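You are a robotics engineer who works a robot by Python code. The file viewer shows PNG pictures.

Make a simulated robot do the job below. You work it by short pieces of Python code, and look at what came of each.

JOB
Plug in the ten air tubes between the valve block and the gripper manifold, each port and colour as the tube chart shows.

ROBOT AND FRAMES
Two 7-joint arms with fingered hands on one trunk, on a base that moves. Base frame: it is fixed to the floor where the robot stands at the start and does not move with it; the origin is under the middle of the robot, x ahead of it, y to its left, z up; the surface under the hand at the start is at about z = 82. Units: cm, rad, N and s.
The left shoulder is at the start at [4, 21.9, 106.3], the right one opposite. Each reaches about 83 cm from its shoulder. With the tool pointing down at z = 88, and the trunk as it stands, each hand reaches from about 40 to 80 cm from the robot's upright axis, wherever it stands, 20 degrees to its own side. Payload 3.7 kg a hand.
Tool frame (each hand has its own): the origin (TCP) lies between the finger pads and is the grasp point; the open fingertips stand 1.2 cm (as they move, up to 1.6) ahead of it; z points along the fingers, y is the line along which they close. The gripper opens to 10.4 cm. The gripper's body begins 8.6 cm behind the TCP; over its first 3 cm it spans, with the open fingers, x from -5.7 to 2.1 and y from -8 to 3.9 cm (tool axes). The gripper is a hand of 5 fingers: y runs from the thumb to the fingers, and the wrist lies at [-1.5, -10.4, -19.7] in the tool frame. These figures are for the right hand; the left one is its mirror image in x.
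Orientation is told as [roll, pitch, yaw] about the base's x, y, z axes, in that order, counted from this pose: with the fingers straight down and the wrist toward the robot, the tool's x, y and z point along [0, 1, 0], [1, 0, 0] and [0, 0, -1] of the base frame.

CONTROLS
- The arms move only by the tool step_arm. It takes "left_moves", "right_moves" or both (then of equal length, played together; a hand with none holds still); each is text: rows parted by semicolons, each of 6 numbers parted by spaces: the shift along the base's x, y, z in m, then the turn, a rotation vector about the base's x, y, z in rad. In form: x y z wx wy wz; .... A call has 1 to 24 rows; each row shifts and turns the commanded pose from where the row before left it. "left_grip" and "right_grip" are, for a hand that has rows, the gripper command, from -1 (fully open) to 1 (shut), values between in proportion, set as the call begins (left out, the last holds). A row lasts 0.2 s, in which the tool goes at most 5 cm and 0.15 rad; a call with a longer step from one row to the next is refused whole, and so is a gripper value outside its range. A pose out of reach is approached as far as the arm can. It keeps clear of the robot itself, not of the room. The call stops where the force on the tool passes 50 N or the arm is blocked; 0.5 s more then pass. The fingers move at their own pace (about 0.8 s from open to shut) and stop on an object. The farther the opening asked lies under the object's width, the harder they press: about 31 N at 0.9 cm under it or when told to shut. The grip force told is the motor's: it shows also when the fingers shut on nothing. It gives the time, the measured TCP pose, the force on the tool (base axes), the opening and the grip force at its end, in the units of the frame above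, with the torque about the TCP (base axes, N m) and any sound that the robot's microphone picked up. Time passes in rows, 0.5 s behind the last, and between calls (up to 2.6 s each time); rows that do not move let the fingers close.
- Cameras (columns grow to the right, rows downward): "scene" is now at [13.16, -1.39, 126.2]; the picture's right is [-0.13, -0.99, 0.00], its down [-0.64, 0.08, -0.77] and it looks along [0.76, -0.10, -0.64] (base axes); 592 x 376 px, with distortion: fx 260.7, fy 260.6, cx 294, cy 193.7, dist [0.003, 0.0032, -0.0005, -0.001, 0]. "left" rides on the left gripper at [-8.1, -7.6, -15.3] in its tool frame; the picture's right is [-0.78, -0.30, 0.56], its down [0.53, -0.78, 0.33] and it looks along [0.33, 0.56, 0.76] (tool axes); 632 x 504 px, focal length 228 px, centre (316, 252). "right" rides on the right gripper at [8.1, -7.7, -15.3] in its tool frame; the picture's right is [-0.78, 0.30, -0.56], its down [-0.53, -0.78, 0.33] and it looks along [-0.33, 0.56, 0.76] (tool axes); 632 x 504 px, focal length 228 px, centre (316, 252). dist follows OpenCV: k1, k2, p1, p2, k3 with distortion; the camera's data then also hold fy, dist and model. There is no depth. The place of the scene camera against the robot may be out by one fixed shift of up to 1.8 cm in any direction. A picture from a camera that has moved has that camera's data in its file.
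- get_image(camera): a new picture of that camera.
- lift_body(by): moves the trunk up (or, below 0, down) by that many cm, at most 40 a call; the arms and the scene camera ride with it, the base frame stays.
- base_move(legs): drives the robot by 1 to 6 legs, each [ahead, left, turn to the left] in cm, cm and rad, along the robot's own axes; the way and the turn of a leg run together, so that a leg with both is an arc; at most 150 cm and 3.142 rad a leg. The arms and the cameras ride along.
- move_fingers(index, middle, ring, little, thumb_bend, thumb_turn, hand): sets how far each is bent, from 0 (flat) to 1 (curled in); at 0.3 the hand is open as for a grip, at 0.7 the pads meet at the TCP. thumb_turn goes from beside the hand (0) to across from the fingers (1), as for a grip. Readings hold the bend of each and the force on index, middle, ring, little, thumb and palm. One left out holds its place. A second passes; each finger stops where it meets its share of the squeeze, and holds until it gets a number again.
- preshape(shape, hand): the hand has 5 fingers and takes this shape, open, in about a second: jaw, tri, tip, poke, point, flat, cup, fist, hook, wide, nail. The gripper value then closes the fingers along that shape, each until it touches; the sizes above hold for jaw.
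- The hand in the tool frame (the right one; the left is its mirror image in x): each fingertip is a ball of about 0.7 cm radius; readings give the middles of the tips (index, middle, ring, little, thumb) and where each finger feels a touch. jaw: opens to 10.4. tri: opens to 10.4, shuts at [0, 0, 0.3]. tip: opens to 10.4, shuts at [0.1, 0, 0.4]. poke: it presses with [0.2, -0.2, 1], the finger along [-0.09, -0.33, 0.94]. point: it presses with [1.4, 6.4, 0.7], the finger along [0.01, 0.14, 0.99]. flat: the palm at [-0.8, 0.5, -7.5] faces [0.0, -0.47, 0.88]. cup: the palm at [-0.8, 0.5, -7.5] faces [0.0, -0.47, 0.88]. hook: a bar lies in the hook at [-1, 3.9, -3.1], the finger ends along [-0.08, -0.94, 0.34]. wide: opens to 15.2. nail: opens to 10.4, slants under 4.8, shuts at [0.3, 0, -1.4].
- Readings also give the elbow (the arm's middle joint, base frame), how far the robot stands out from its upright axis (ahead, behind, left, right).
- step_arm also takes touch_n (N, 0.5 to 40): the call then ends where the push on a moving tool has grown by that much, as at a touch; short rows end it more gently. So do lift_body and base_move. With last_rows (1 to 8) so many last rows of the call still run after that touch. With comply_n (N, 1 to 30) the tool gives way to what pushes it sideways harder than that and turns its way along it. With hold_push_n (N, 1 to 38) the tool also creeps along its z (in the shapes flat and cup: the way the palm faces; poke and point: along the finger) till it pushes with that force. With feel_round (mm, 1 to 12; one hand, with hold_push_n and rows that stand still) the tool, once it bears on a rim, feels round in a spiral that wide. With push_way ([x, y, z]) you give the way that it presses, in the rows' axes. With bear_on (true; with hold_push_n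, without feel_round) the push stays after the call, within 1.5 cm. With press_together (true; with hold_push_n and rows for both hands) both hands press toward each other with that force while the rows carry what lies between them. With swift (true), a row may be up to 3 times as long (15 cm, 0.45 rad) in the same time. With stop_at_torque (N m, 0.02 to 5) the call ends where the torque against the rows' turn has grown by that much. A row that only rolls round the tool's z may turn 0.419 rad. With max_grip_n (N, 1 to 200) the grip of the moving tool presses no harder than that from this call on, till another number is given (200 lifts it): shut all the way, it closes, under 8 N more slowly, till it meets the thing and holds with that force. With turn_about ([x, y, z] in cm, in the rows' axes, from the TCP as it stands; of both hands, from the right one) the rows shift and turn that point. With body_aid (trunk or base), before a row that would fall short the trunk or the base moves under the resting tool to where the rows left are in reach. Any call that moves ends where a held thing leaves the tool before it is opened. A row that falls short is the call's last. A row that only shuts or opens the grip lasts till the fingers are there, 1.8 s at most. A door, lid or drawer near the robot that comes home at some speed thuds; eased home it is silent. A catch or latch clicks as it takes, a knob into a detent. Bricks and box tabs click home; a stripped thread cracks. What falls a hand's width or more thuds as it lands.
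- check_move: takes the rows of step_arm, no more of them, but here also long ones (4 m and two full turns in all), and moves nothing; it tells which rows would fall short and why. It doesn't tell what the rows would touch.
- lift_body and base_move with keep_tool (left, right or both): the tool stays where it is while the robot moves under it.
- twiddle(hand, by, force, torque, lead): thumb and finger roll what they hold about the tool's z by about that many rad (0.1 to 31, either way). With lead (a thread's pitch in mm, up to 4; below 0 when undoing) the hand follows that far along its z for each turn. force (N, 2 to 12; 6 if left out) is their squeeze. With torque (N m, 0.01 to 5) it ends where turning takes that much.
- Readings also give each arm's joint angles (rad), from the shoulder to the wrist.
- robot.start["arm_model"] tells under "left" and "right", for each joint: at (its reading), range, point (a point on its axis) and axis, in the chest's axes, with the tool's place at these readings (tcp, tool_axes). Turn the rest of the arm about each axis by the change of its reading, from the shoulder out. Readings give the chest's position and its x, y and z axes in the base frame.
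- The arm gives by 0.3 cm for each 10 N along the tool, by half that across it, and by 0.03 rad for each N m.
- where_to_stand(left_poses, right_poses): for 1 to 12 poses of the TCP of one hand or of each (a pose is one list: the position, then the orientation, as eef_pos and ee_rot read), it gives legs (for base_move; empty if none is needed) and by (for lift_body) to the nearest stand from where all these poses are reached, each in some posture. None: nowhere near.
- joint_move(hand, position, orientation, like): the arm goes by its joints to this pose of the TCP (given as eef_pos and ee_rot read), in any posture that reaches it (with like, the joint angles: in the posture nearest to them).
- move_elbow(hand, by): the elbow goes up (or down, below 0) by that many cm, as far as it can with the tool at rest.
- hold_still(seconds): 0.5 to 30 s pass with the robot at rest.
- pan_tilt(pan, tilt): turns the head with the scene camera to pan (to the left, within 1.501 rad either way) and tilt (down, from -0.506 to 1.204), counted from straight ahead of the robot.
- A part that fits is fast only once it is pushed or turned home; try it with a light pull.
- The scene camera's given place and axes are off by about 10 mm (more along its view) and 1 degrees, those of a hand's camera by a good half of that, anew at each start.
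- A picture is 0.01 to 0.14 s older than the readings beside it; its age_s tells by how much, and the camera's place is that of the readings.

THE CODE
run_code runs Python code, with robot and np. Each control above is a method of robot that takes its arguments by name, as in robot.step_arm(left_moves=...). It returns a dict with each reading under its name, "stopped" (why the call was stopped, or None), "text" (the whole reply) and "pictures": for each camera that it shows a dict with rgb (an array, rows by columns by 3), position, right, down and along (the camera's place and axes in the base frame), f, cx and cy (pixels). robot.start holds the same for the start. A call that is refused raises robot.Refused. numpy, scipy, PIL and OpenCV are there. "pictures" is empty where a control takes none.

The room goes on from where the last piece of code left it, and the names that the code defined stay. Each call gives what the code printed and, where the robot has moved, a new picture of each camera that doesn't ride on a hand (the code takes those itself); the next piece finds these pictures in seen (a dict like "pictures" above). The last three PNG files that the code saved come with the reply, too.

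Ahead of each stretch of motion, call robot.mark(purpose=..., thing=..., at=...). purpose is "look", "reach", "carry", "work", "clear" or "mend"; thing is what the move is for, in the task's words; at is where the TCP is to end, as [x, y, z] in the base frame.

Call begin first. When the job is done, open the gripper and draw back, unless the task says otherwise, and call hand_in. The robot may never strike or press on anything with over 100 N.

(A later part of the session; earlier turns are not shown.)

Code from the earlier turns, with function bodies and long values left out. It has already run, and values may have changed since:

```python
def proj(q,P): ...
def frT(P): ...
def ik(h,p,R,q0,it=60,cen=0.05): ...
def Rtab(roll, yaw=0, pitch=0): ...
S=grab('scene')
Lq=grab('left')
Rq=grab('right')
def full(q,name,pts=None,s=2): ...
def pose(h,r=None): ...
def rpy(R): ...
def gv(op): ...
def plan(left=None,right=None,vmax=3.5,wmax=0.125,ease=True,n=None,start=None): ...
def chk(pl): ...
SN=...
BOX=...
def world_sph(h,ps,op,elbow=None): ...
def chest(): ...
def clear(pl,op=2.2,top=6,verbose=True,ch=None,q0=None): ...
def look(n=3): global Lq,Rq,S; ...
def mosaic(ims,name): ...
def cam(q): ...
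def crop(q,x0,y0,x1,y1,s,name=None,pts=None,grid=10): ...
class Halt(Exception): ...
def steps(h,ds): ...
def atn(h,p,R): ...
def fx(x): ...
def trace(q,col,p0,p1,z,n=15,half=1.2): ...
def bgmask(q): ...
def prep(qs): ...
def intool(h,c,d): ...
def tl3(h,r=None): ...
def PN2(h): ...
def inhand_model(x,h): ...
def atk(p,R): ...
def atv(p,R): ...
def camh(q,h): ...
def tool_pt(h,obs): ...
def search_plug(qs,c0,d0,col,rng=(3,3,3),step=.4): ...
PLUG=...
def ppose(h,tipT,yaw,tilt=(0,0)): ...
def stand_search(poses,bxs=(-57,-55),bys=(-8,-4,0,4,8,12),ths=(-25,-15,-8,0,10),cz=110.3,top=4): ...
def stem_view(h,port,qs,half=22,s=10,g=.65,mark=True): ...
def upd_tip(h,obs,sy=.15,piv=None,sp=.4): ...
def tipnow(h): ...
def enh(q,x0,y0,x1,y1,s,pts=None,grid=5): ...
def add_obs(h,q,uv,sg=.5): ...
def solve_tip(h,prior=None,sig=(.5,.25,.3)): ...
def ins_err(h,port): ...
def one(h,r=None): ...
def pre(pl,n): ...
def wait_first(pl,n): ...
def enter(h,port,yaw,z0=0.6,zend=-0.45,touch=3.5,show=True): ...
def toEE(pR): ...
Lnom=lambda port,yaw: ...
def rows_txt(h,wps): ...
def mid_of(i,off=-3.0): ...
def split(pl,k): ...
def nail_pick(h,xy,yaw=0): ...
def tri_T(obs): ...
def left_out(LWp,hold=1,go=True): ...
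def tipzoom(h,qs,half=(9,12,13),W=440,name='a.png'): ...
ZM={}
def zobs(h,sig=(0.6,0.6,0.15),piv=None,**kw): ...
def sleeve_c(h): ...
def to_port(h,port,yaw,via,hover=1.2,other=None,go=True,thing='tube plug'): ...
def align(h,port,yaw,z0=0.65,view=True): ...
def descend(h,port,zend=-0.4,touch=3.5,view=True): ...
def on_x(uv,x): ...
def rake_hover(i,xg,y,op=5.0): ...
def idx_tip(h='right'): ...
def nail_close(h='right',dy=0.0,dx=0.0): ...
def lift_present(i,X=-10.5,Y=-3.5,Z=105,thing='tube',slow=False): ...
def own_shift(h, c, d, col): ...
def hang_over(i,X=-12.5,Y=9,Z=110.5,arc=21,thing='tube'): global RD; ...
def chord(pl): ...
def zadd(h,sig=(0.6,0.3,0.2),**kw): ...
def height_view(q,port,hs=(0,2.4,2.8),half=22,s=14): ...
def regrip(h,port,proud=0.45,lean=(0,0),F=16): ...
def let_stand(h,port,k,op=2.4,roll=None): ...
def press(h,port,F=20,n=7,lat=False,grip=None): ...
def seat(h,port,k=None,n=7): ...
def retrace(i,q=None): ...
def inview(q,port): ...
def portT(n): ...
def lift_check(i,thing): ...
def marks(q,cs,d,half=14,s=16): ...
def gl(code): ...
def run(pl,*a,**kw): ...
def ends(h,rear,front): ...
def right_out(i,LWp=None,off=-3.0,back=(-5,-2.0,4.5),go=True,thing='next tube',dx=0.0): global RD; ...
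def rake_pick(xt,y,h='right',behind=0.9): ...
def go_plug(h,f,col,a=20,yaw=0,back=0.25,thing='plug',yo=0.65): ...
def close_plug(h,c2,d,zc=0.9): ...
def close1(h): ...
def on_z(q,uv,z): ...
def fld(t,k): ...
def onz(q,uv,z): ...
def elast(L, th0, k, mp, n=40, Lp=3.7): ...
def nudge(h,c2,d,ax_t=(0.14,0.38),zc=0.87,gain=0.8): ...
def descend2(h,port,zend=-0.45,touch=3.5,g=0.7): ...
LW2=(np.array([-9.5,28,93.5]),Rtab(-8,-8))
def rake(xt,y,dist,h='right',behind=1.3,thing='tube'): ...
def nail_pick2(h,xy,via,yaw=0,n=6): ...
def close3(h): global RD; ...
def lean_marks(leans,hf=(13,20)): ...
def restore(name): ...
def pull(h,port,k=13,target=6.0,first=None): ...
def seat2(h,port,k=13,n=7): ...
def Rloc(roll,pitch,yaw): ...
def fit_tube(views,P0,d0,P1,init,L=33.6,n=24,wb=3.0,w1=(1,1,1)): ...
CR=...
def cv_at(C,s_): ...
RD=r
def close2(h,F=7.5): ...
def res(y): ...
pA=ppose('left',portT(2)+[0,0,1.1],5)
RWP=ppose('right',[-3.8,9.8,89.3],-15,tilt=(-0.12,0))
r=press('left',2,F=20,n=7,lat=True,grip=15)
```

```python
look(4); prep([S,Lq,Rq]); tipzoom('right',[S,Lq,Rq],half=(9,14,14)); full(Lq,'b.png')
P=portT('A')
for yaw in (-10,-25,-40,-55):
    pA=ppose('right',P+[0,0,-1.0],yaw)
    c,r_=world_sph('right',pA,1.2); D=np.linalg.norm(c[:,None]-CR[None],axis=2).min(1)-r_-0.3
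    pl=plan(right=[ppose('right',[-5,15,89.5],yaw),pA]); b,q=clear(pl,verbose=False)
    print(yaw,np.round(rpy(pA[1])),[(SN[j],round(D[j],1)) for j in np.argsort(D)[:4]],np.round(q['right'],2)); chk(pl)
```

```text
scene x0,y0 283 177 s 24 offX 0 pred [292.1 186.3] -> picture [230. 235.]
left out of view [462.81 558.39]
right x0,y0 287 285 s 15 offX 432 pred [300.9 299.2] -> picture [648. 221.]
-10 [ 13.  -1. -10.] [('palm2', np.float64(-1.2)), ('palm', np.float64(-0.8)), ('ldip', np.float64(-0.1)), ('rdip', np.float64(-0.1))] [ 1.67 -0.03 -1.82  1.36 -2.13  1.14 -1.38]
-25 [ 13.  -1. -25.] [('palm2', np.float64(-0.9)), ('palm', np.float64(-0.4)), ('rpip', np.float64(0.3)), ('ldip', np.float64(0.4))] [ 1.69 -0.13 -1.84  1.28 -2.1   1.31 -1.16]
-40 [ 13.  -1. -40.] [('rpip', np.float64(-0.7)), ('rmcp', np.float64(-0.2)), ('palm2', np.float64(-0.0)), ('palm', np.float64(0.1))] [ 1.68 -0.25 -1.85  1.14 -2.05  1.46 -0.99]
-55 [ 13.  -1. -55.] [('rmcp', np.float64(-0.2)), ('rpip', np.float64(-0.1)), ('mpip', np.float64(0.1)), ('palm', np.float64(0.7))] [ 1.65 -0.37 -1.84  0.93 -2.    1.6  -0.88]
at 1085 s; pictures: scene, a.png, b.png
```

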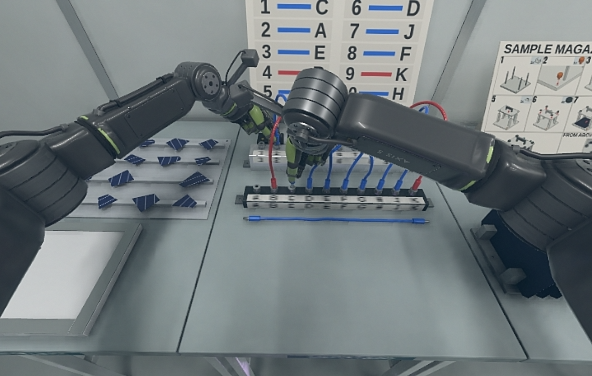

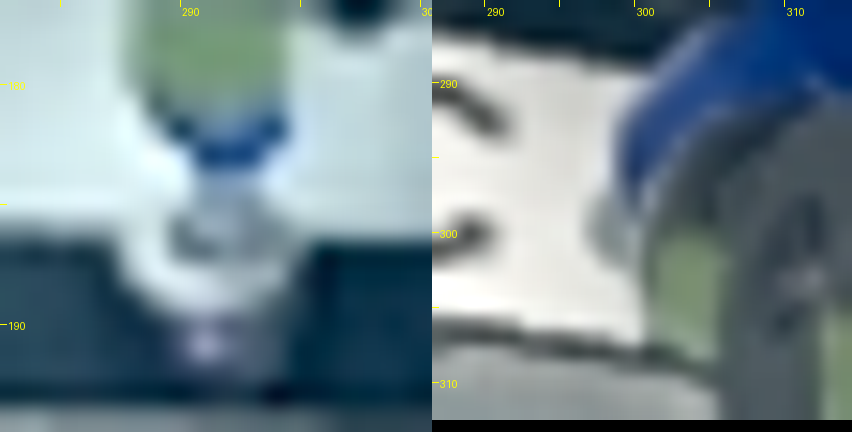

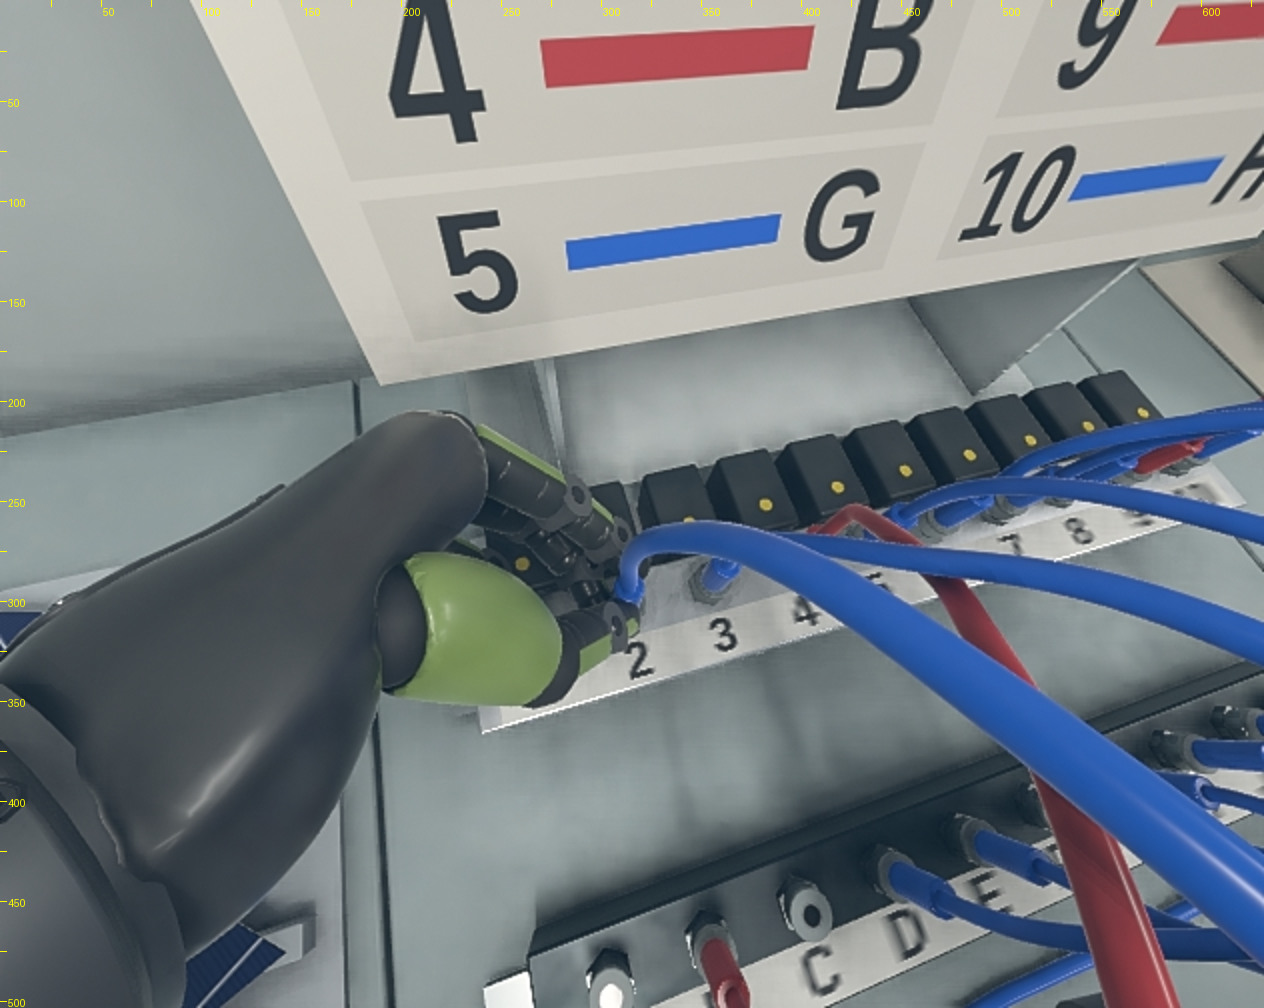

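```python
zobs('right',scene=(228,232,0.8),right=(632,225,0.5))
def vp_search(port,yawR,Xs,Ys,Zs,yaws,rolls,top=8):
    P=portT(port); pA=ppose('right',P+[0,0,0.85],yawR)
    pl=plan(right=[pA]); b,q=clear(pl,verbose=False); cp,cR=chest()
    q_,e,mg,pts=ik('right',cR.T@(pA[0]-cp),cR.T@pA[1],q['right'],it=14); cR_,rR_=world_sph('right',pA,1.2,cp+cR@pts[3])
    out=[]
    for X in Xs:
      for Y in Ys:
        for Z in Zs:
          for yw in yaws:
            for ro in rolls:
                R=Rloc(ro,0,yw); p=np.array([X,Y,Z],float); C=p+R@np.array([-8.1,-7.6,-15.3]); v=P+[0,0,0.6]-C; D=np.linalg.norm(v); v/=D
                vt=R.T@v; u=228*(vt@[-0.78,-0.3,0.56])/(vt@[0.33,0.56,0.76])+316; w=228*(vt@[0.53,-0.78,0.33])/(vt@[0.33,0.56,0.76])+252
                if vt@[0.33,0.56,0.76]<0.3 or not(335<u<600 and 30<w<474): continue
                t=np.clip((cR_-C)@v,0,D); occ=(np.linalg.norm(C+t[:,None]*v-cR_,axis=1)-rR_).min()
                cL,rL=world_sph('left',(p,R),3.6); LR=(np.linalg.norm(cL[:,None]-cR_[None],axis=2)-rL[:,None]-rR_[None]).min()
                if occ<0.2 or LR<3.5: continue
                out.append((D-12*abs(v[1]),X,Y,Z,yw,ro,round(occ,1),round(LR,1),round(D,1),np.round(v,2),round(u),round(w)))
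    out.sort(key=lambda t:t[0])
    for o in out[:top]: print(o[1:])
    return out
o=vp_search('A',-30,[-8,-4,0,4,8],[30,33,36,40,44],[92,95],[-75,-60,-45,-30,-10],[-30,-15,0],top=14); print(BOX['solar'])
```

```text
right tip [-0.56 -0.02  3.31] sd [0.07 0.07 0.13] d [-0.18 -0.08  0.98] res [-0.9  0.6  0.3 -0.1  0.2 -0.3  0. ] | world [-3.68  9.89 89.43]
(8, 30, 92, -75, 0, np.float64(1.0), np.float64(4.5), np.float64(27.2), array([ 0.07, -0.63, -0.77]), 397, 179)
(8, 33, 92, -60, 0, np.float64(1.0), np.float64(4.4), np.float64(27.4), array([ 0.1 , -0.64, -0.76]), 431, 159)
(8, 36, 92, -45, 0, np.float64(1.0), np.float64(4.3), np.float64(27.5), array([ 0.11, -0.64, -0.76]), 485, 142)
(8, 40, 92, -30, 0, np.float64(1.1), np.float64(5.4), np.float64(28.2), array([ 0.09, -0.67, -0.74]), 575, 120)
(4, 30, 92, -75, 0, np.float64(0.8), np.float64(3.9), np.float64(27.7), array([ 0.21, -0.62, -0.75]), 362, 195)
(8, 30, 92, -45, -15, np.float64(0.9), np.float64(3.6), np.float64(26.8), array([ 0.  , -0.55, -0.84]), 452, 230)
(8, 33, 92, -30, -15, np.float64(0.9), np.float64(3.8), np.float64(27.3), array([ 0.02, -0.57, -0.82]), 497, 234)
(8, 36, 92, -10, -15, np.float64(0.9), np.float64(4.0), np.float64(27.3), array([ 0.01, -0.57, -0.82]), 573, 271)
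(8, 30, 92, -10, -30, np.float64(0.9), np.float64(3.8), np.float64(26.8), array([-0.02, -0.52, -0.85]), 476, 329)
(4, 33, 92, -60, 0, np.float64(0.8), np.float64(4.2), np.float64(28.1), array([ 0.24, -0.62, -0.74]), 391, 170)
(4, 36, 92, -45, 0, np.float64(0.8), np.float64(4.3), np.float64(28.3), array([ 0.25, -0.62, -0.74]), 437, 147)
(8, 33, 92, -75, 0, np.float64(1.2), np.float64(7.4), np.float64(29.2), array([ 0.06, -0.69, -0.72]), 390, 159)
(8, 30, 92, -60, -15, np.float64(1.1), np.float64(5.7), np.float64(28.0), array([-0.03, -0.59, -0.8 ]), 421, 211)
(4, 30, 92, -60, -15, np.float64(0.8), np.float64(4.0), np.float64(28.2), array([ 0.11, -0.59, -0.8 ]), 383, 213)
([-8, 29, 0], [25, 70, 84.5])
at 1085 s; pictures: none, as the robot has not moved
```

```python
VPA=(np.array([6,34.5,93.]),Rloc(-6,0,-46))
p0,R0=pose('left')
pl=plan(left=[(p0+[0,1.2,2.2],R0),(p0+[-1,8,5.5],Rloc(-28,6,-10)),VPA]); clear(pl,op=3.6,top=3); chk(pl)
robot.mark(purpose='clear',thing='plug seated in valve port 2',at=list(frT(VPA[0])))
r=run(wait_first(pl,2),show=False,left_grip=gv(3.4)); one('left',r); print(tl3('right'))
via=[ppose('right',[-7,12,89.3],-20,tilt=(-0.2,0)),ppose('right',[-6.5,18.5,89.0],-28,tilt=(-0.2,0)),ppose('right',[-2.2,19,88.0],-30,tilt=(-0.05,0))]
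pl=to_port('right','A',-30,via,hover=0.9,go=False)
print([round(float((np.linalg.norm(world_sph('right',x,1.2)[0][:,None]-CR[None],axis=2)-world_sph('right',x,1.2)[1][:,None]).min()),1) for x in pl['right']])
if r['right_finger forces'][4]>3 and clear(pl,verbose=False)[0]['LR'][0]>2.5:
    r=to_port('right','A',-30,via,hover=0.9,thing='right plug of the blue tube')
```

```text
rows 11 [((0.3, 'mdip', 0), ('l', 'sol')), ((0.5, 'mdip', 0), ('l', 'vports')), ((1.3, 'mdip', 0), ('l', 'valve'))] LR (9.1, 'fa1/cam', 0) {'left': array([0.  , 0.74]), 'right': array([0.  , 0.56])}
t1089.8 left p [ 5.96 34.42 93.29] F [0.0, 0.6, 0.1] mean None ff [0.0, 0.0, 0.1, 0.1, 0.1, 0.1] stop  {}
t1089.8 gf 6.9 ff [2.4, 5.5, 0.0, 0.1, 6.4, 0.0] tips [[0.93, 0.62, 0.42], [-0.92, 0.77, 0.47], [0.22, -0.67, 0.28]] touch [[0.56, 0.42, 0.31], [-0.47, 0.51, 0.43], [0.09, -0.16, 0.35]]
pose [-0.23 18.07 90.02] [ 10.61  -4.37 -30.41]
rows 7 [((2.9, 'mdip', 7), ('r', 'mports')), ((3.6, 'cam/cam', 5), 'LR'), ((4.3, 'ttip', 7), ('r', 'man'))] LR (3.6, 'cam/cam', 5) {'left': array([0.  , 0.74]), 'right': array([0.  , 0.18])}
[3.2, 3.2, 2.4, 0.9, 1.9, 0.3, -0.7, -0.2]
pose [-0.23 18.07 90.02] [ 10.61  -4.37 -30.41]
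rows 7 [((2.9, 'mdip', 7), ('r', 'mports')), ((3.6, 'cam/cam', 5), 'LR'), ((4.3, 'ttip', 7), ('r', 'man'))] LR (3.6, 'cam/cam', 5) {'left': array([0.  , 0.74]), 'right': array([0.  , 0.18])}
t1093.0 right p [-0.26 17.95 90.17] F [-1.7, 0.2, 0.7] mean None ff [2.9, 6.8, 0.0, 0.0, 6.3, 0.0] stop  {}
t1093.0 gf 0.1 ff [0.1, 0.0, 0.0, 0.0, 0.0, 0.0] tips [[-0.9, 2.43, 0.41], [0.87, 2.43, 0.35], [0.0, -2.5, 0.35]] touch []
t1093.0 gf 7.0 ff [2.9, 6.8, 0.0, 0.0, 6.3, 0.0] tips [[0.93, 0.62, 0.42], [-0.92, 0.77, 0.47], [0.16, -0.73, 0.16]] touch [[0.63, 0.52, 0.35], [-0.54, 0.61, 0.48], [0.05, -0.19, 0.31]]
err [-0.03 -0.13  1.05]
scene x0,y0 248 173 s 24 offX 0 pred [257.1 182.4] -> picture [230. 237.]
left x0,y0 434 161 s 18 offX 432 pred [446.  173.1] -> picture [656. 226.]
right x0,y0 288 286 s 16 offX 864 pred [300.6 299.1] -> picture [1074.  218.]
at 1093 s; pictures: scene, a.png
```

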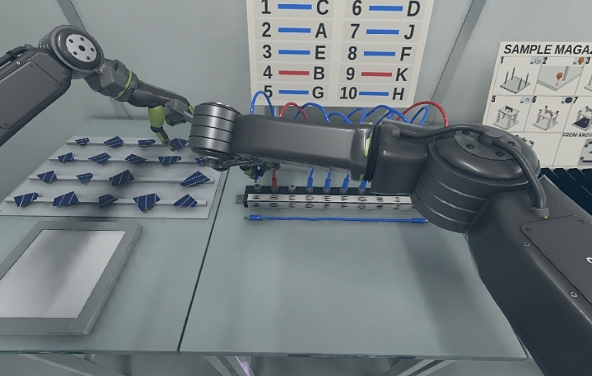

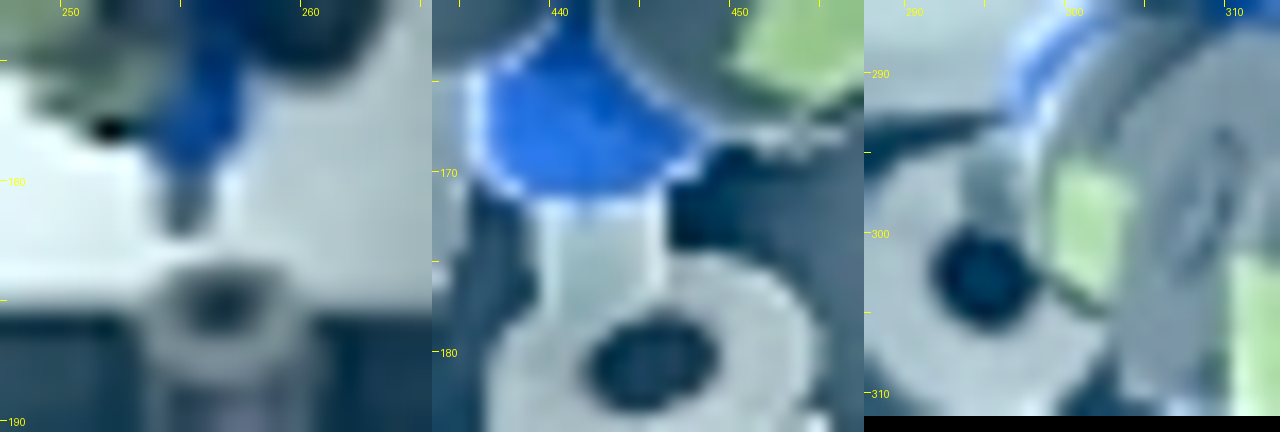

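```python
zobs('right',scene=(183,208,0.5),left=(600,272,0.5),right=(1005,190,0.5)); print(ins_err('right','A'),pose('right')[1]@PLUG['right']['d'])
for q in (S,Lq,Rq):
    _,x0,y0,s,off=ZM[q['cam']]; uv=proj(cam(q),frT(portT('A')))[0]; print(q['cam'],np.round([(uv[0]-x0+.5)*s+off,(uv[1]-y0+.5)*s]))
P=portT('A'); pA=ppose('right',P+[0,0,0.6],-30,tilt=(0.02,0.02))
pl=plan(right=[pA],n=2); print(rpy(pA[1])); clear(pl,top=2)
r=run(pl,hold=1,show=False); print(tl3('right')); print(ins_err('right','A'))
look(3); prep([S,Lq,Rq]); tipzoom('right',[S,Lq,Rq])
```

```text
right tip [-0.07 -0.12  3.25] sd [0.06 0.05 0.08] d [-0.04 -0.18  0.98] res [-0.1  0.6  0.8  0.9  0.5 -1.1  0.8 -0.2 -0.4] | world [ 0.11 18.33 86.96]
[0.11 0.33 1.18] [-0.02  0.17 -0.98]
scene [227. 313.]
left [648. 363.]
right [987. 272.]
[  3.72 -10.53 -30.61]
rows 2 [((2.5, 'ttip', 2), ('r', 'mports')), ((3.7, 'ttip', 2), ('r', 'man'))] LR (4.0, 'cam/cam', 2) {'left': array([0.  , 0.75]), 'right': array([0. , 0.1])}
t1093.9 gf 7.2 ff [2.9, 6.6, 0.0, 0.1, 6.3, 0.1] tips [[0.93, 0.62, 0.42], [-0.92, 0.77, 0.47], [0.16, -0.73, 0.16]] touch [[0.6, 0.47, 0.25], [-0.44, 0.61, 0.39], [0.04, -0.27, 0.32]]
[0.1  0.21 0.58]
scene x0,y0 247 174 s 24 offX 0 pred [256.  183.4] -> picture [229. 238.]
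left x0,y0 432 166 s 18 offX 432 pred [444. 178.] -> picture [658. 225.]
right x0,y0 282 284 s 16 offX 864 pred [294.6 297.1] -> picture [1074.  218.]
at 1094 s; pictures: scene, a.png
```

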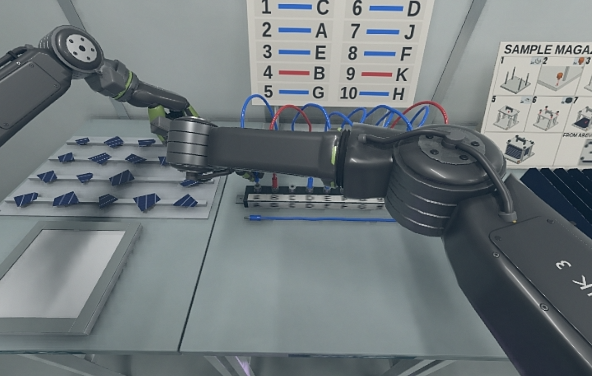

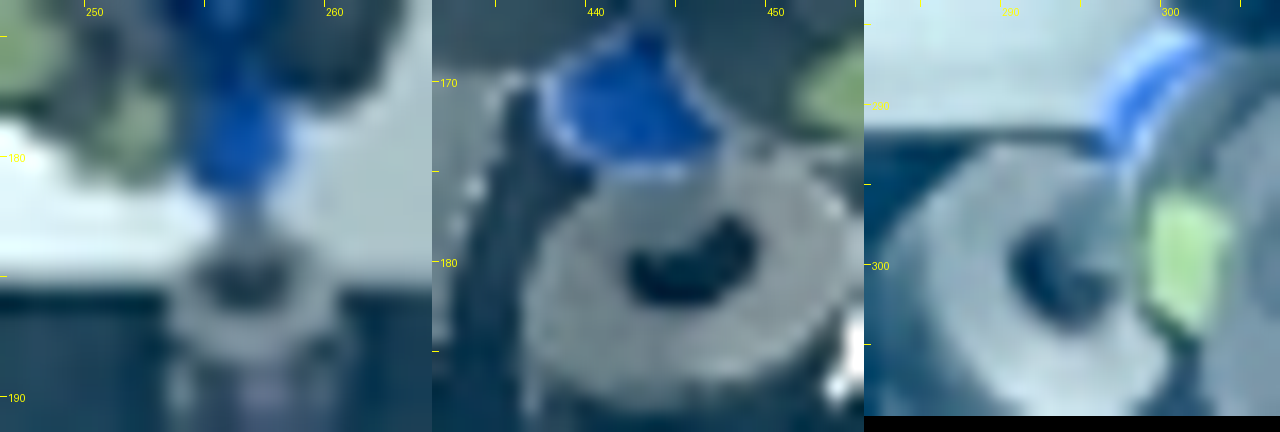

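```python
zobs('right',scene=(240,238,0.6),left=(668,212,0.5),right=(1098,230,0.5)); print(ins_err('right','A'))
robot.mark(purpose='work',thing='blue tube plug into manifold port A',at=list(frT(pose('right')[0]+[0,0,-1.6])))
r=descend2('right','A')
```

```text
right tip [-0.23 -0.11  3.29] sd [0.06 0.05 0.1 ] d [-0.09 -0.14  0.99] res [ 0.2  0.6  0.9 -0.3 -0.6 -1.  -0.3  0.   0.2] | world [ 0.04 18.07 86.32]
[0.04 0.07 0.55]
t1095.2 right p [-0.5  18.28 89.09] F [-0.1, -0.1, 0.5] mean None ff [2.8, 7.4, 0.1, 0.0, 7.9, 0.0] stop stopped in row 4 (right hand): the force on the tool changed {}
err [-0.08  0.03  0.06]
t1095.2 gf 8.8 ff [2.8, 7.4, 0.1, 0.0, 7.9, 0.0] tips [[0.92, 0.55, 0.26], [-0.92, 0.77, 0.47], [0.16, -0.73, 0.16]] touch [[0.61, 0.48, 0.29], [-0.5, 0.45, 0.56], [-0.05, -0.2, 0.3]]
sleeve rel port [-0.11  0.15  3.01]
scene x0,y0 248 177 s 24 offX 0 pred [256.8 185.6] -> picture [224. 219.]
left x0,y0 434 167 s 16 offX 432 pred [446.8 180.1] -> picture [645. 217.]
right x0,y0 280 286 s 15 offX 848 pred [294.4 299.9] -> picture [1072.  217.]
at 1095 s; pictures: scene, a.png
```

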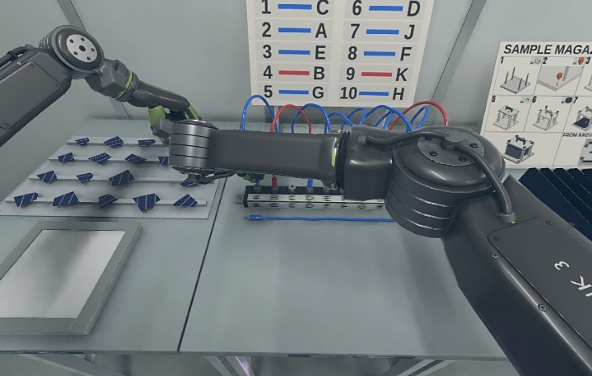

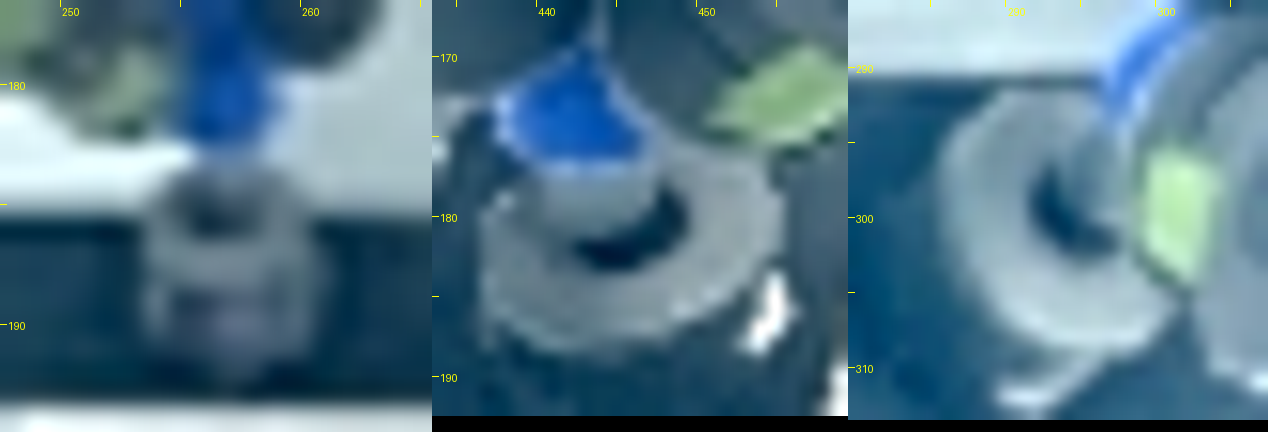

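```python
zobs('right',scene=(230,195,0.6),left=(596,190,0.4),right=(1105,180,0.5)); e=ins_err('right','A'); print(e)
for q in (S,Lq,Rq):
    _,x0,y0,s,off=ZM[q['cam']]; uv=proj(cam(q),frT(portT('A')))[0]; print(q['cam'],np.round([(uv[0]-x0+.5)*s+off,(uv[1]-y0+.5)*s]))
r=run(steps('right',[[0,0,0.12],[-e[0]*1.1,-e[1]*1.1,0],[0,0,0],[0,0,-0.25],[0,0,-0.25],[0,0,-0.25]]),touch_n=3.5,show=False); one('right',r); print(ins_err('right','A')); print(tl3('right'))
look(3); prep([S,Lq,Rq]); tipzoom('right',[S,Lq,Rq],half=(9,13,14))
```

```text
right tip [-0.21  0.24  3.26] sd [0.06 0.05 0.1 ] d [-0.09 -0.04  0.99] res [ 0.9 -0.3  0.5 -0.4 -1.  -0.3  0.   0.6 -0.2] | world [ 0.22 17.86 85.92]
[ 0.22 -0.14  0.14]
scene [228. 218.]
left [633. 219.]
right [1068.  208.]
t1097.2 right p [-0.67 18.3  88.58] F [0.2, -0.2, 0.5] mean None ff [3.2, 7.6, 0.1, 0.1, 8.4, 0.0] stop stopped in row 6 (right hand): the force on the tool changed {}
[ 0.05 -0.12 -0.37]
t1097.2 gf 9.1 ff [3.2, 7.6, 0.1, 0.1, 8.4, 0.0] tips [[0.82, 0.53, 0.43], [-0.92, 0.77, 0.47], [0.22, -0.58, 0.33]] touch [[0.62, 0.48, 0.33], [-0.49, 0.56, 0.64], [0.05, -0.05, 0.28]]
scene x0,y0 249 179 s 24 offX 0 pred [257.5 188.2] -> picture [217. 232.]
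left x0,y0 433 168 s 16 offX 432 pred [445.8 181.4] -> picture [645. 223.]
right x0,y0 283 281 s 15 offX 848 pred [296.6 295.3] -> picture [1060.  222.]
at 1097 s; pictures: scene, a.png
```

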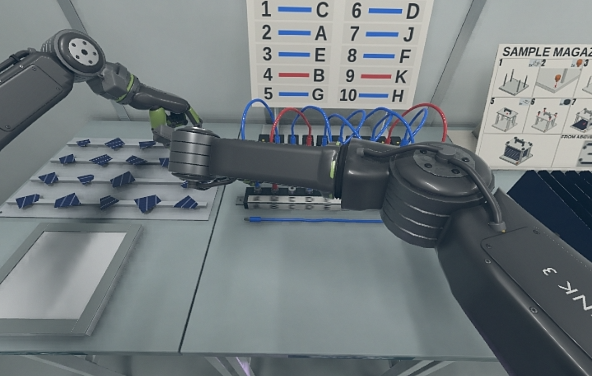

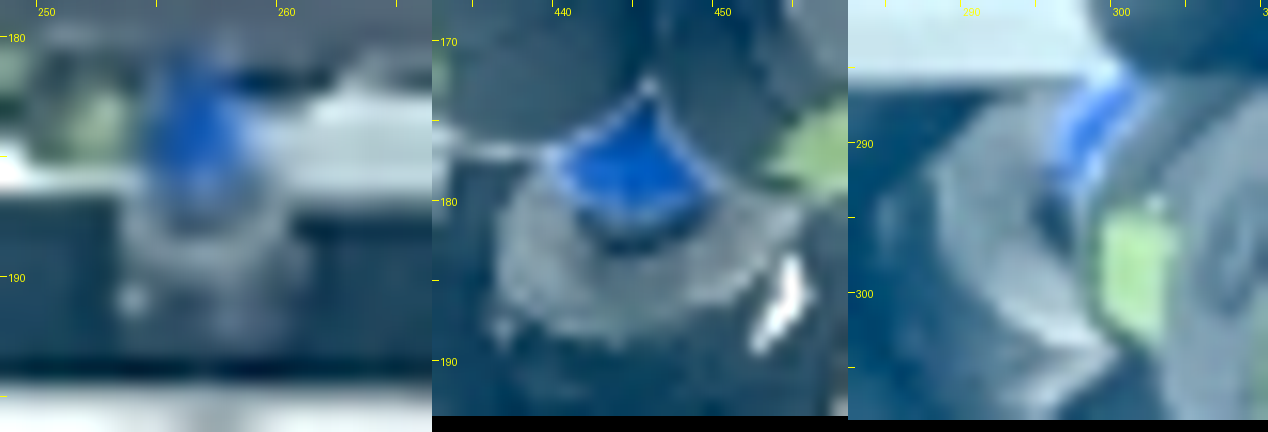

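```python
def seat3(h,port,grip=15,k=13):
    r=press(h,port,F=20,n=7,grip=grip)
    if r.get('heard')!='snap':
        hz=pose(h)[0][2]-portT(port)[2]
        if hz>1.75 and r[h+'_contact_force'][2]>8 and r[h+'_finger forces'][4]>3:
            r=press(h,port,F=24,n=4)
    ok='no snap'
    if r.get('heard')=='snap': ok=pull(h,port,k)
    look(3); prep([S,Lq,Rq])
    own,oth=(Lq,Rq) if h=='left' else (Rq,Lq)
    mosaic([height_view(q,port,hs=(0,0.4,2.4),half=hf,s=s) for q,hf,s in ((oth,22,10),(own,22,10),(S,14,15)) if inview(q,port)],'a.png')
    return ok
print(seat3('right','A'))
```

```text
t1098.9 right p [-0.79 18.46 87.2 ] F [-4.4, 2.1, 11.7] mean [-3.16, 0.47, 8.92] ff [0.7, 8.2, 0.0, 0.1, 15.4, 0.0] stop  {'heard': 'snap'}
err [-0.05  0.06 -1.74]
t1098.9 gf 15.4 ff [0.7, 8.2, 0.0, 0.1, 15.4, 0.0] tips [[0.9, 0.49, 0.38], [-1.01, 0.16, 0.11], [0.29, 0.09, 0.12]] touch [[0.61, 1.34, -0.71], [-0.63, 1.04, -0.28], [0.13, 0.41, 0.16]]
t1100.0 right p [-1.01 18.54 87.51] F [-2.8, 2.9, -6.9] mean [-3.55, 1.83, -7.49] ff [0.0, 7.3, 0.0, 0.1, 12.2, 0.1] stop  {}
  dz 1.44 rose 0.31 mean -7.5 t1100.0 gf 15.4 ff [0.0, 7.3, 0.0, 0.1, 12.2, 0.1] tips [[0.9, 0.49, 0.38], [-1.01, 0.16, 0.11], [0.32, -0.08, 0.09]] touch [[-0.56, 0.9, -0.33], [0.13, 0.31, 0.24]]
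True
at 1100 s; pictures: scene, a.png
```

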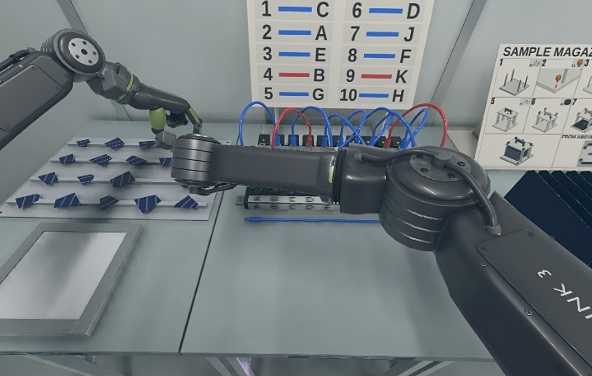

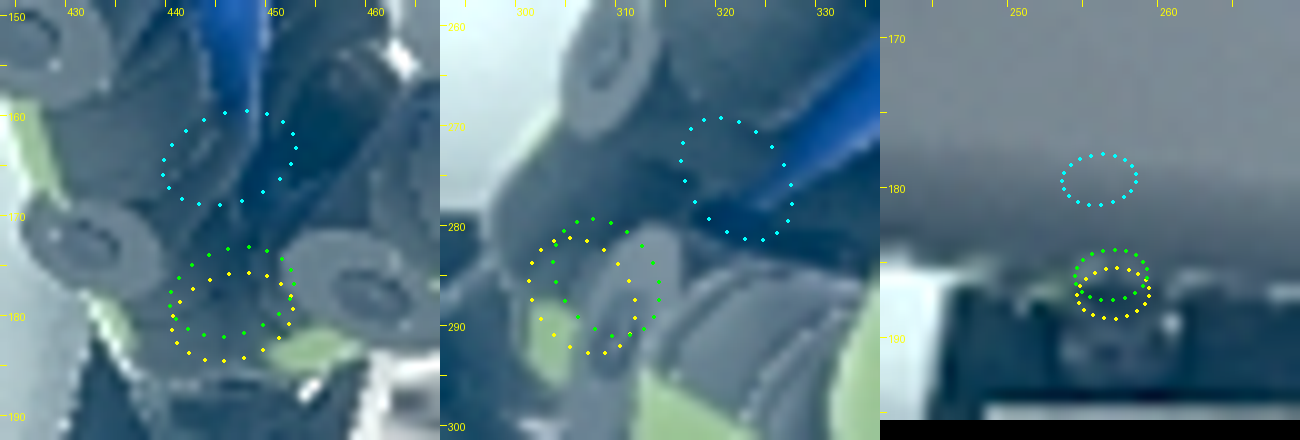

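```python
p,R=pose('right')
robot.mark(purpose='clear',thing='blue tube plug seated in manifold port A',at=list(frT(p+[0,0,1.5])))
try: r=run(steps('right',[[-0.05,0,-0.3],[0,0,-0.1],[0,0,0],[0,0,0]]),show=False,right_grip=gv(3.2))
except Halt as e: print('halt',e)
one('right'); print(tl3('right'),RD['right_bend'])
look(3); prep([S,Lq,Rq])
mosaic([height_view(q,'A',hs=(0,0.4,2.4),half=hf,s=s) for q,hf,s in ((Lq,22,10),(Rq,22,10)) if inview(q,'A')],'a.png'); full(Lq,'b.png')
```

```text
t1101.3 right p [-0.68 18.4  87.46] F [0.0, -0.6, -0.4] mean [-2.15, 0.45, -0.57] ff [0.0, 0.0, 0.0, 0.1, 0.1, 0.1] stop  {}
t1101.3 gf 0.0 ff [0.0, 0.0, 0.0, 0.1, 0.1, 0.1] tips [[0.86, 2.38, 0.41], [-0.85, 2.45, 0.43], [0.07, -2.44, 0.27]] touch [] [0.57, 0.56, 0.95, 0.96, 0.57, 1.0]
at 1101 s; pictures: scene, a.png, b.png
```

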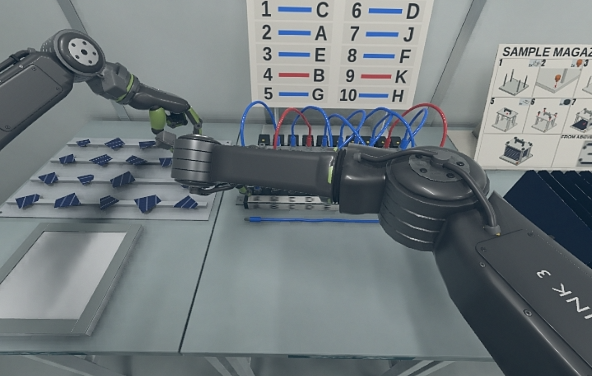

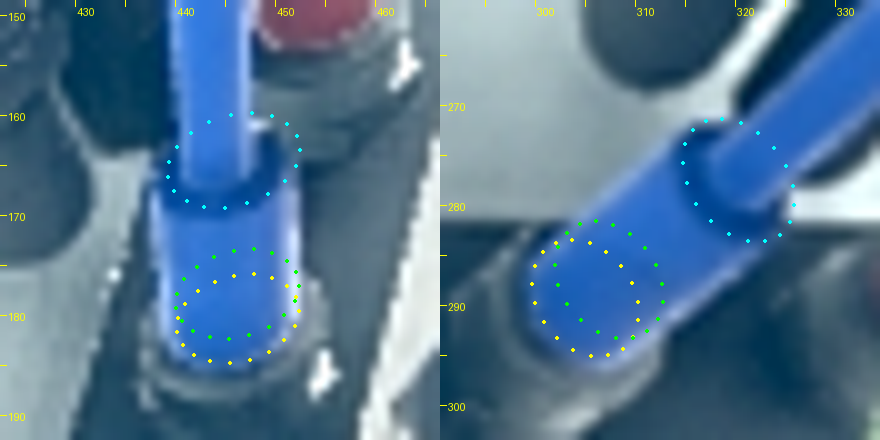

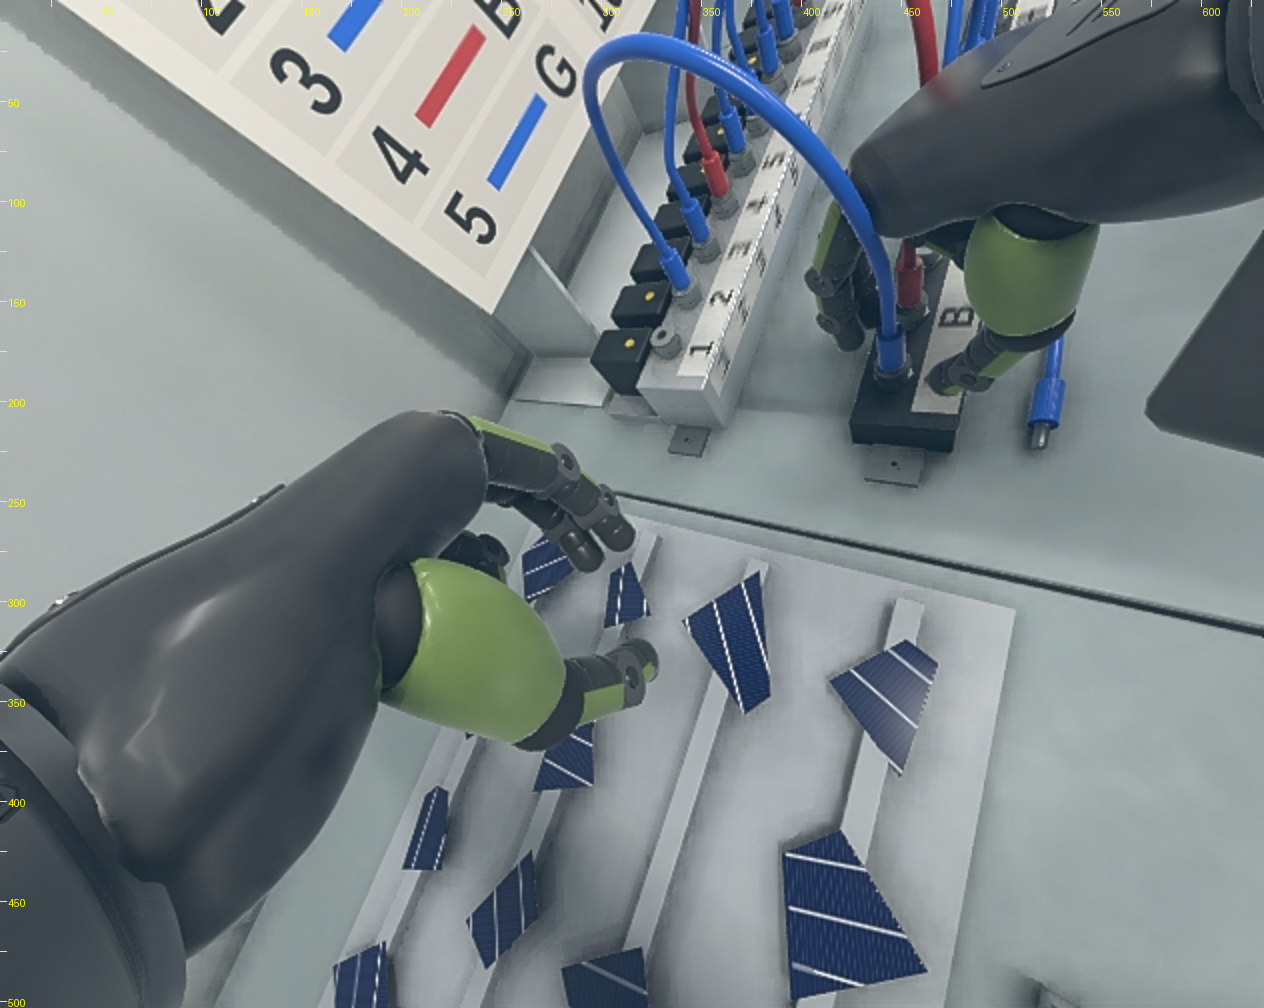

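```python
i=1; m=mid_of(i,-3); p0,R0_=pose('right')
HOV=(np.array([m[0]+1.3-5.9,m[1]-0.4,86.3]),Rtab(0))
w=[(p0+[-0.3,-0.7,2.3],R0_),(p0+[-5.5,-1.7,4.5],Rtab(2,-24,-5)),(np.array([-11,8,92.]),Rtab(0,-10)),HOV]
pl=plan(right=w,left=[(np.array([4,35,95.]),Rloc(-6,0,-40)),(np.array([-4,33,95.]),Rtab(-8,-20)),LW2]); o=clear(pl,op=3.2,top=4); chk(pl)
if o[0]['LR'][0]>2:
    robot.mark(purpose='clear',thing='plug seated in the manifold',at=list(frT(w[1][0])))
    r=run(pl,show=False); one('right',r)
    robot.mark(purpose='reach',thing='last blue tube, for 1-C',at=list(frT(HOV[0]+[0,0,-3.3])))
    RD=robot.preshape(shape='nail',hand='right'); print(tl3('right'),idx_tip('right'))
    look(2); prep([S,Lq,Rq])
    print(m,trace(Rq,'b',[m[0],m[1]+4],[m[0],m[1]-2],82.33,n=7)[:,0]); full(Rq,'a.png')
```

```text
rows 11 [((0.8, 'mdip', 0), ('r', 'mports')), ((1.5, 'ttip', 0), ('r', 'man')), ((3.0, 'mdip', 11), ('r', 'table')), ((4.0, 'cam/cam', 3), 'LR')] LR (4.0, 'cam/cam', 3) {'left': array([0.  , 0.31]), 'right': array([0. , 0.1])}
t1104.1 right p [-11.21  -3.65  86.46] F [-0.3, 0.6, -0.2] mean None ff [0.1, 0.0, 0.0, 0.1, 0.1, 0.0] stop  {}
t1105.0 gf 0.1 ff [0.1, 0.1, 0.1, 0.1, 0.0, 0.1] tips [[0.08, 5.84, 0.31], [-0.85, -0.51, -4.3], [0.01, -5.93, 0.18]] touch [] [-5.36 -3.52 86.17]
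[-6.56 -2.99] [-6.47 -6.49 -6.51 -6.57 -6.6  -6.58 -6.59]
at 1105 s; pictures: scene, a.png
```

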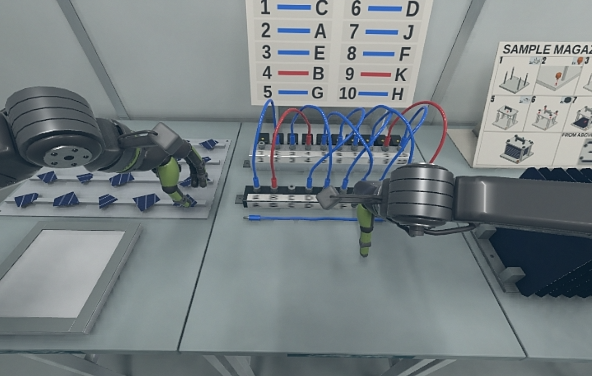

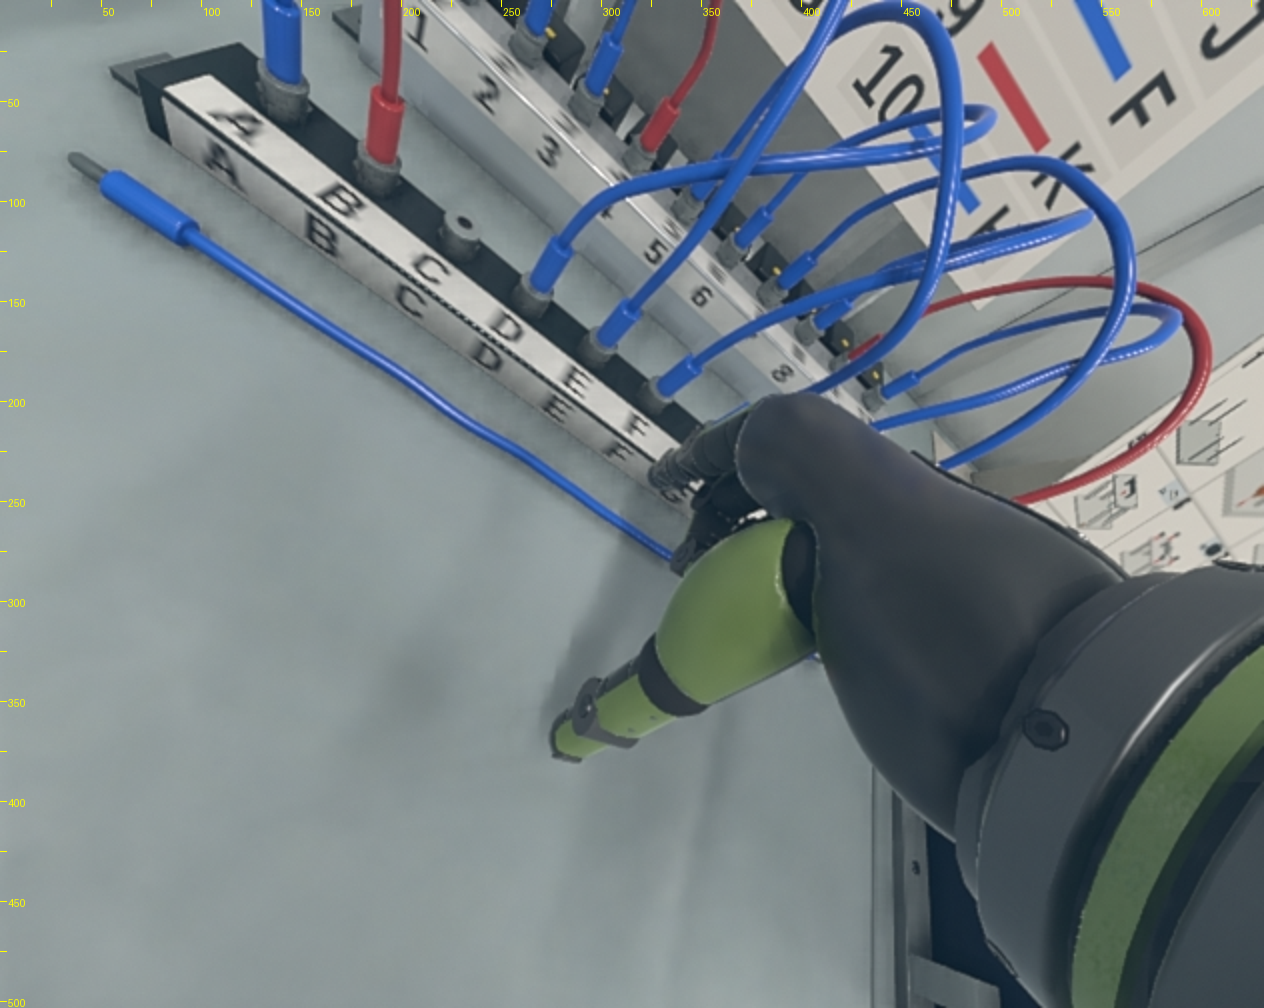

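```python
h='right'; e=np.array([-5.25,-3.2,83.5])-idx_tip(h)
r=run(steps(h,[e*0.4,e*0.4,e*0.2,[0,0,-0.3],[0,0,-0.25],[0,0,-0.2]]),touch_n=2,show=False); one(h,r); print('idx',idx_tip(h))
z=idx_tip(h)[2]
if z<83.1:
    robot.mark(purpose='work',thing='last blue tube, nudged aside',at=list(frT(pose(h)[0]+[-3.2,0,0])))
    D=3.2; n=4; dz=max(82.84-z,0.05)
    r=run(steps(h,[[-D/n,0,dz]]+[[-D/n,0,0]]*(n-1)),show=False); one(h,r); print('idx',idx_tip(h))
look(2); prep([S,Lq,Rq])
T=trace(Rq,'b',[-9.3,1],[-9.3,-5],82.33,n=7); print(np.round(T,2).tolist()); crop(Rq,200,160,440,400,4,'a.png')
```

```text
t1106.9 right p [-11.21  -3.21  83.02] F [-0.1, -0.1, 0.6] mean None ff [0.0, 0.0, 0.0, 0.0, 0.0, 0.0] stop  {}
idx [-5.37 -3.1  82.73]
t1108.1 right p [-14.39  -3.3   82.98] F [0.4, 0.2, -0.4] mean None ff [0.0, 0.0, 0.0, 0.0, 0.1, 0.1] stop  {}
idx [-8.48 -3.22 82.77]
[[-8.96, 1.0], [-9.08, 0.0], [-9.14, -1.0], [-9.23, -2.0], [-9.07, -3.0], [-9.21, -4.0], [-9.15, -5.0]]
at 1108 s; pictures: scene, a.png
```

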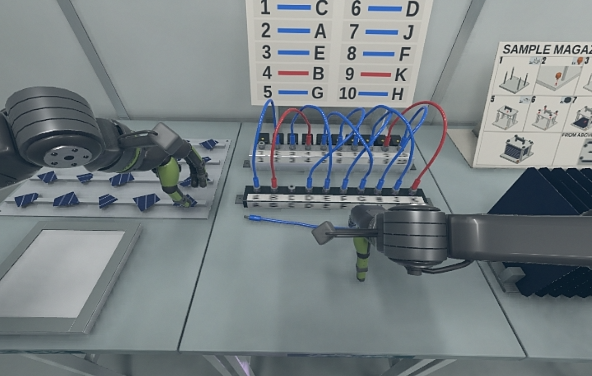

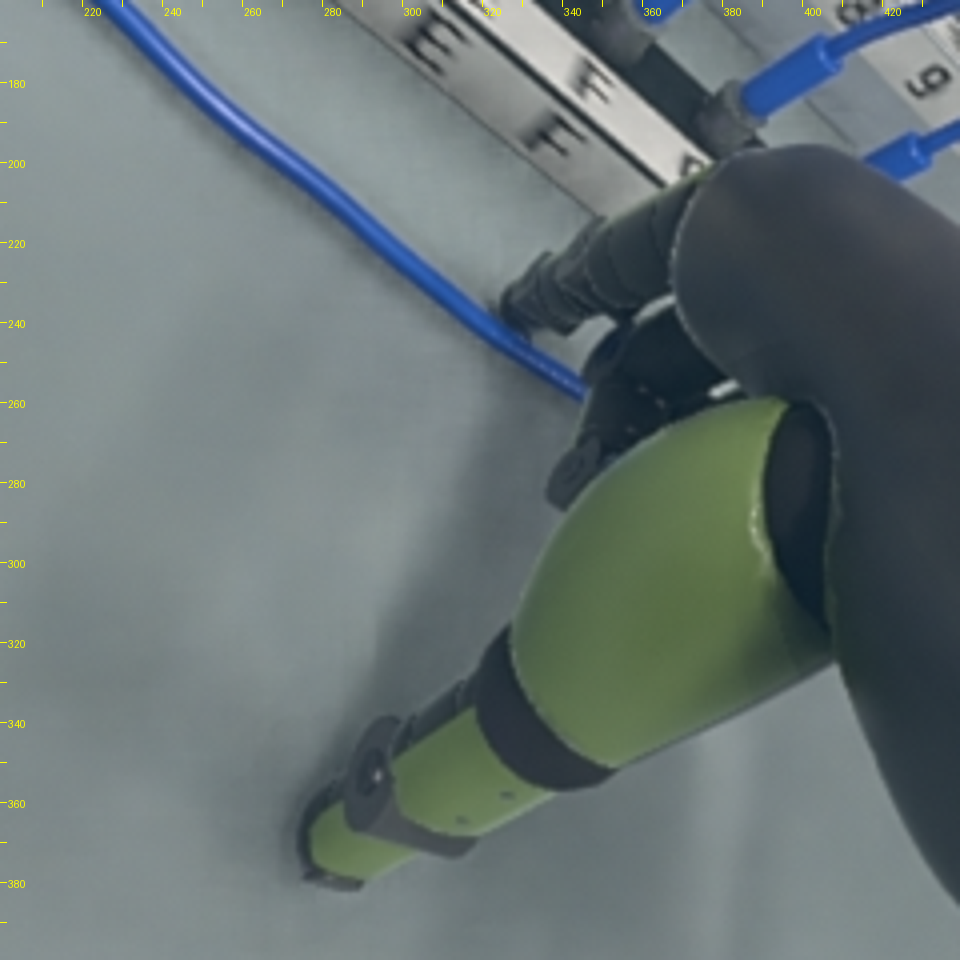

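```python
p,_=pose('right')
robot.mark(purpose='reach',thing='last blue tube, for 1-C',at=list(frT(atn('right',[-9.27,-3.0,82.4],Rtab(0))[0])))
r=nail_pick2('right',[-9.27,-3.0],[p+[1.4,0,0.9],p+[3.9,0,0.4]],n=6)
if pose('right')[0][2]<81.65: print(lift_check(1,'last blue tube, for 1-C'))
```

```text
err [-0.08 -0.24 -0.17] op 2.25
t1111.5 right p [-9.22 -3.4  81.29] F [0.0, 0.4, 2.0] mean None ff [1.7, 0.1, 0.1, 0.0, 0.7, 0.0] stop stopped in row 5 (right hand): the force on the tool changed {}
t1112.8 right p [-9.39 -3.26 81.38] F [-0.4, 0.5, 1.9] mean [0.71, 0.18, 2.42] ff [1.7, 0.1, 0.1, 0.0, 0.2, 0.0] stop  {}
t1112.8 gf 7.0 ff [1.7, 0.1, 0.1, 0.0, 0.2, 0.0] tips [[0.53, 0.27, -1.42], [-0.87, -0.42, -4.75], [0.31, -1.36, -1.55]] touch [[0.84, 0.69, -0.71]] 0.08
tube beside the nails: 0.81 0.54
True
at 1114 s; pictures: scene, c.png
```

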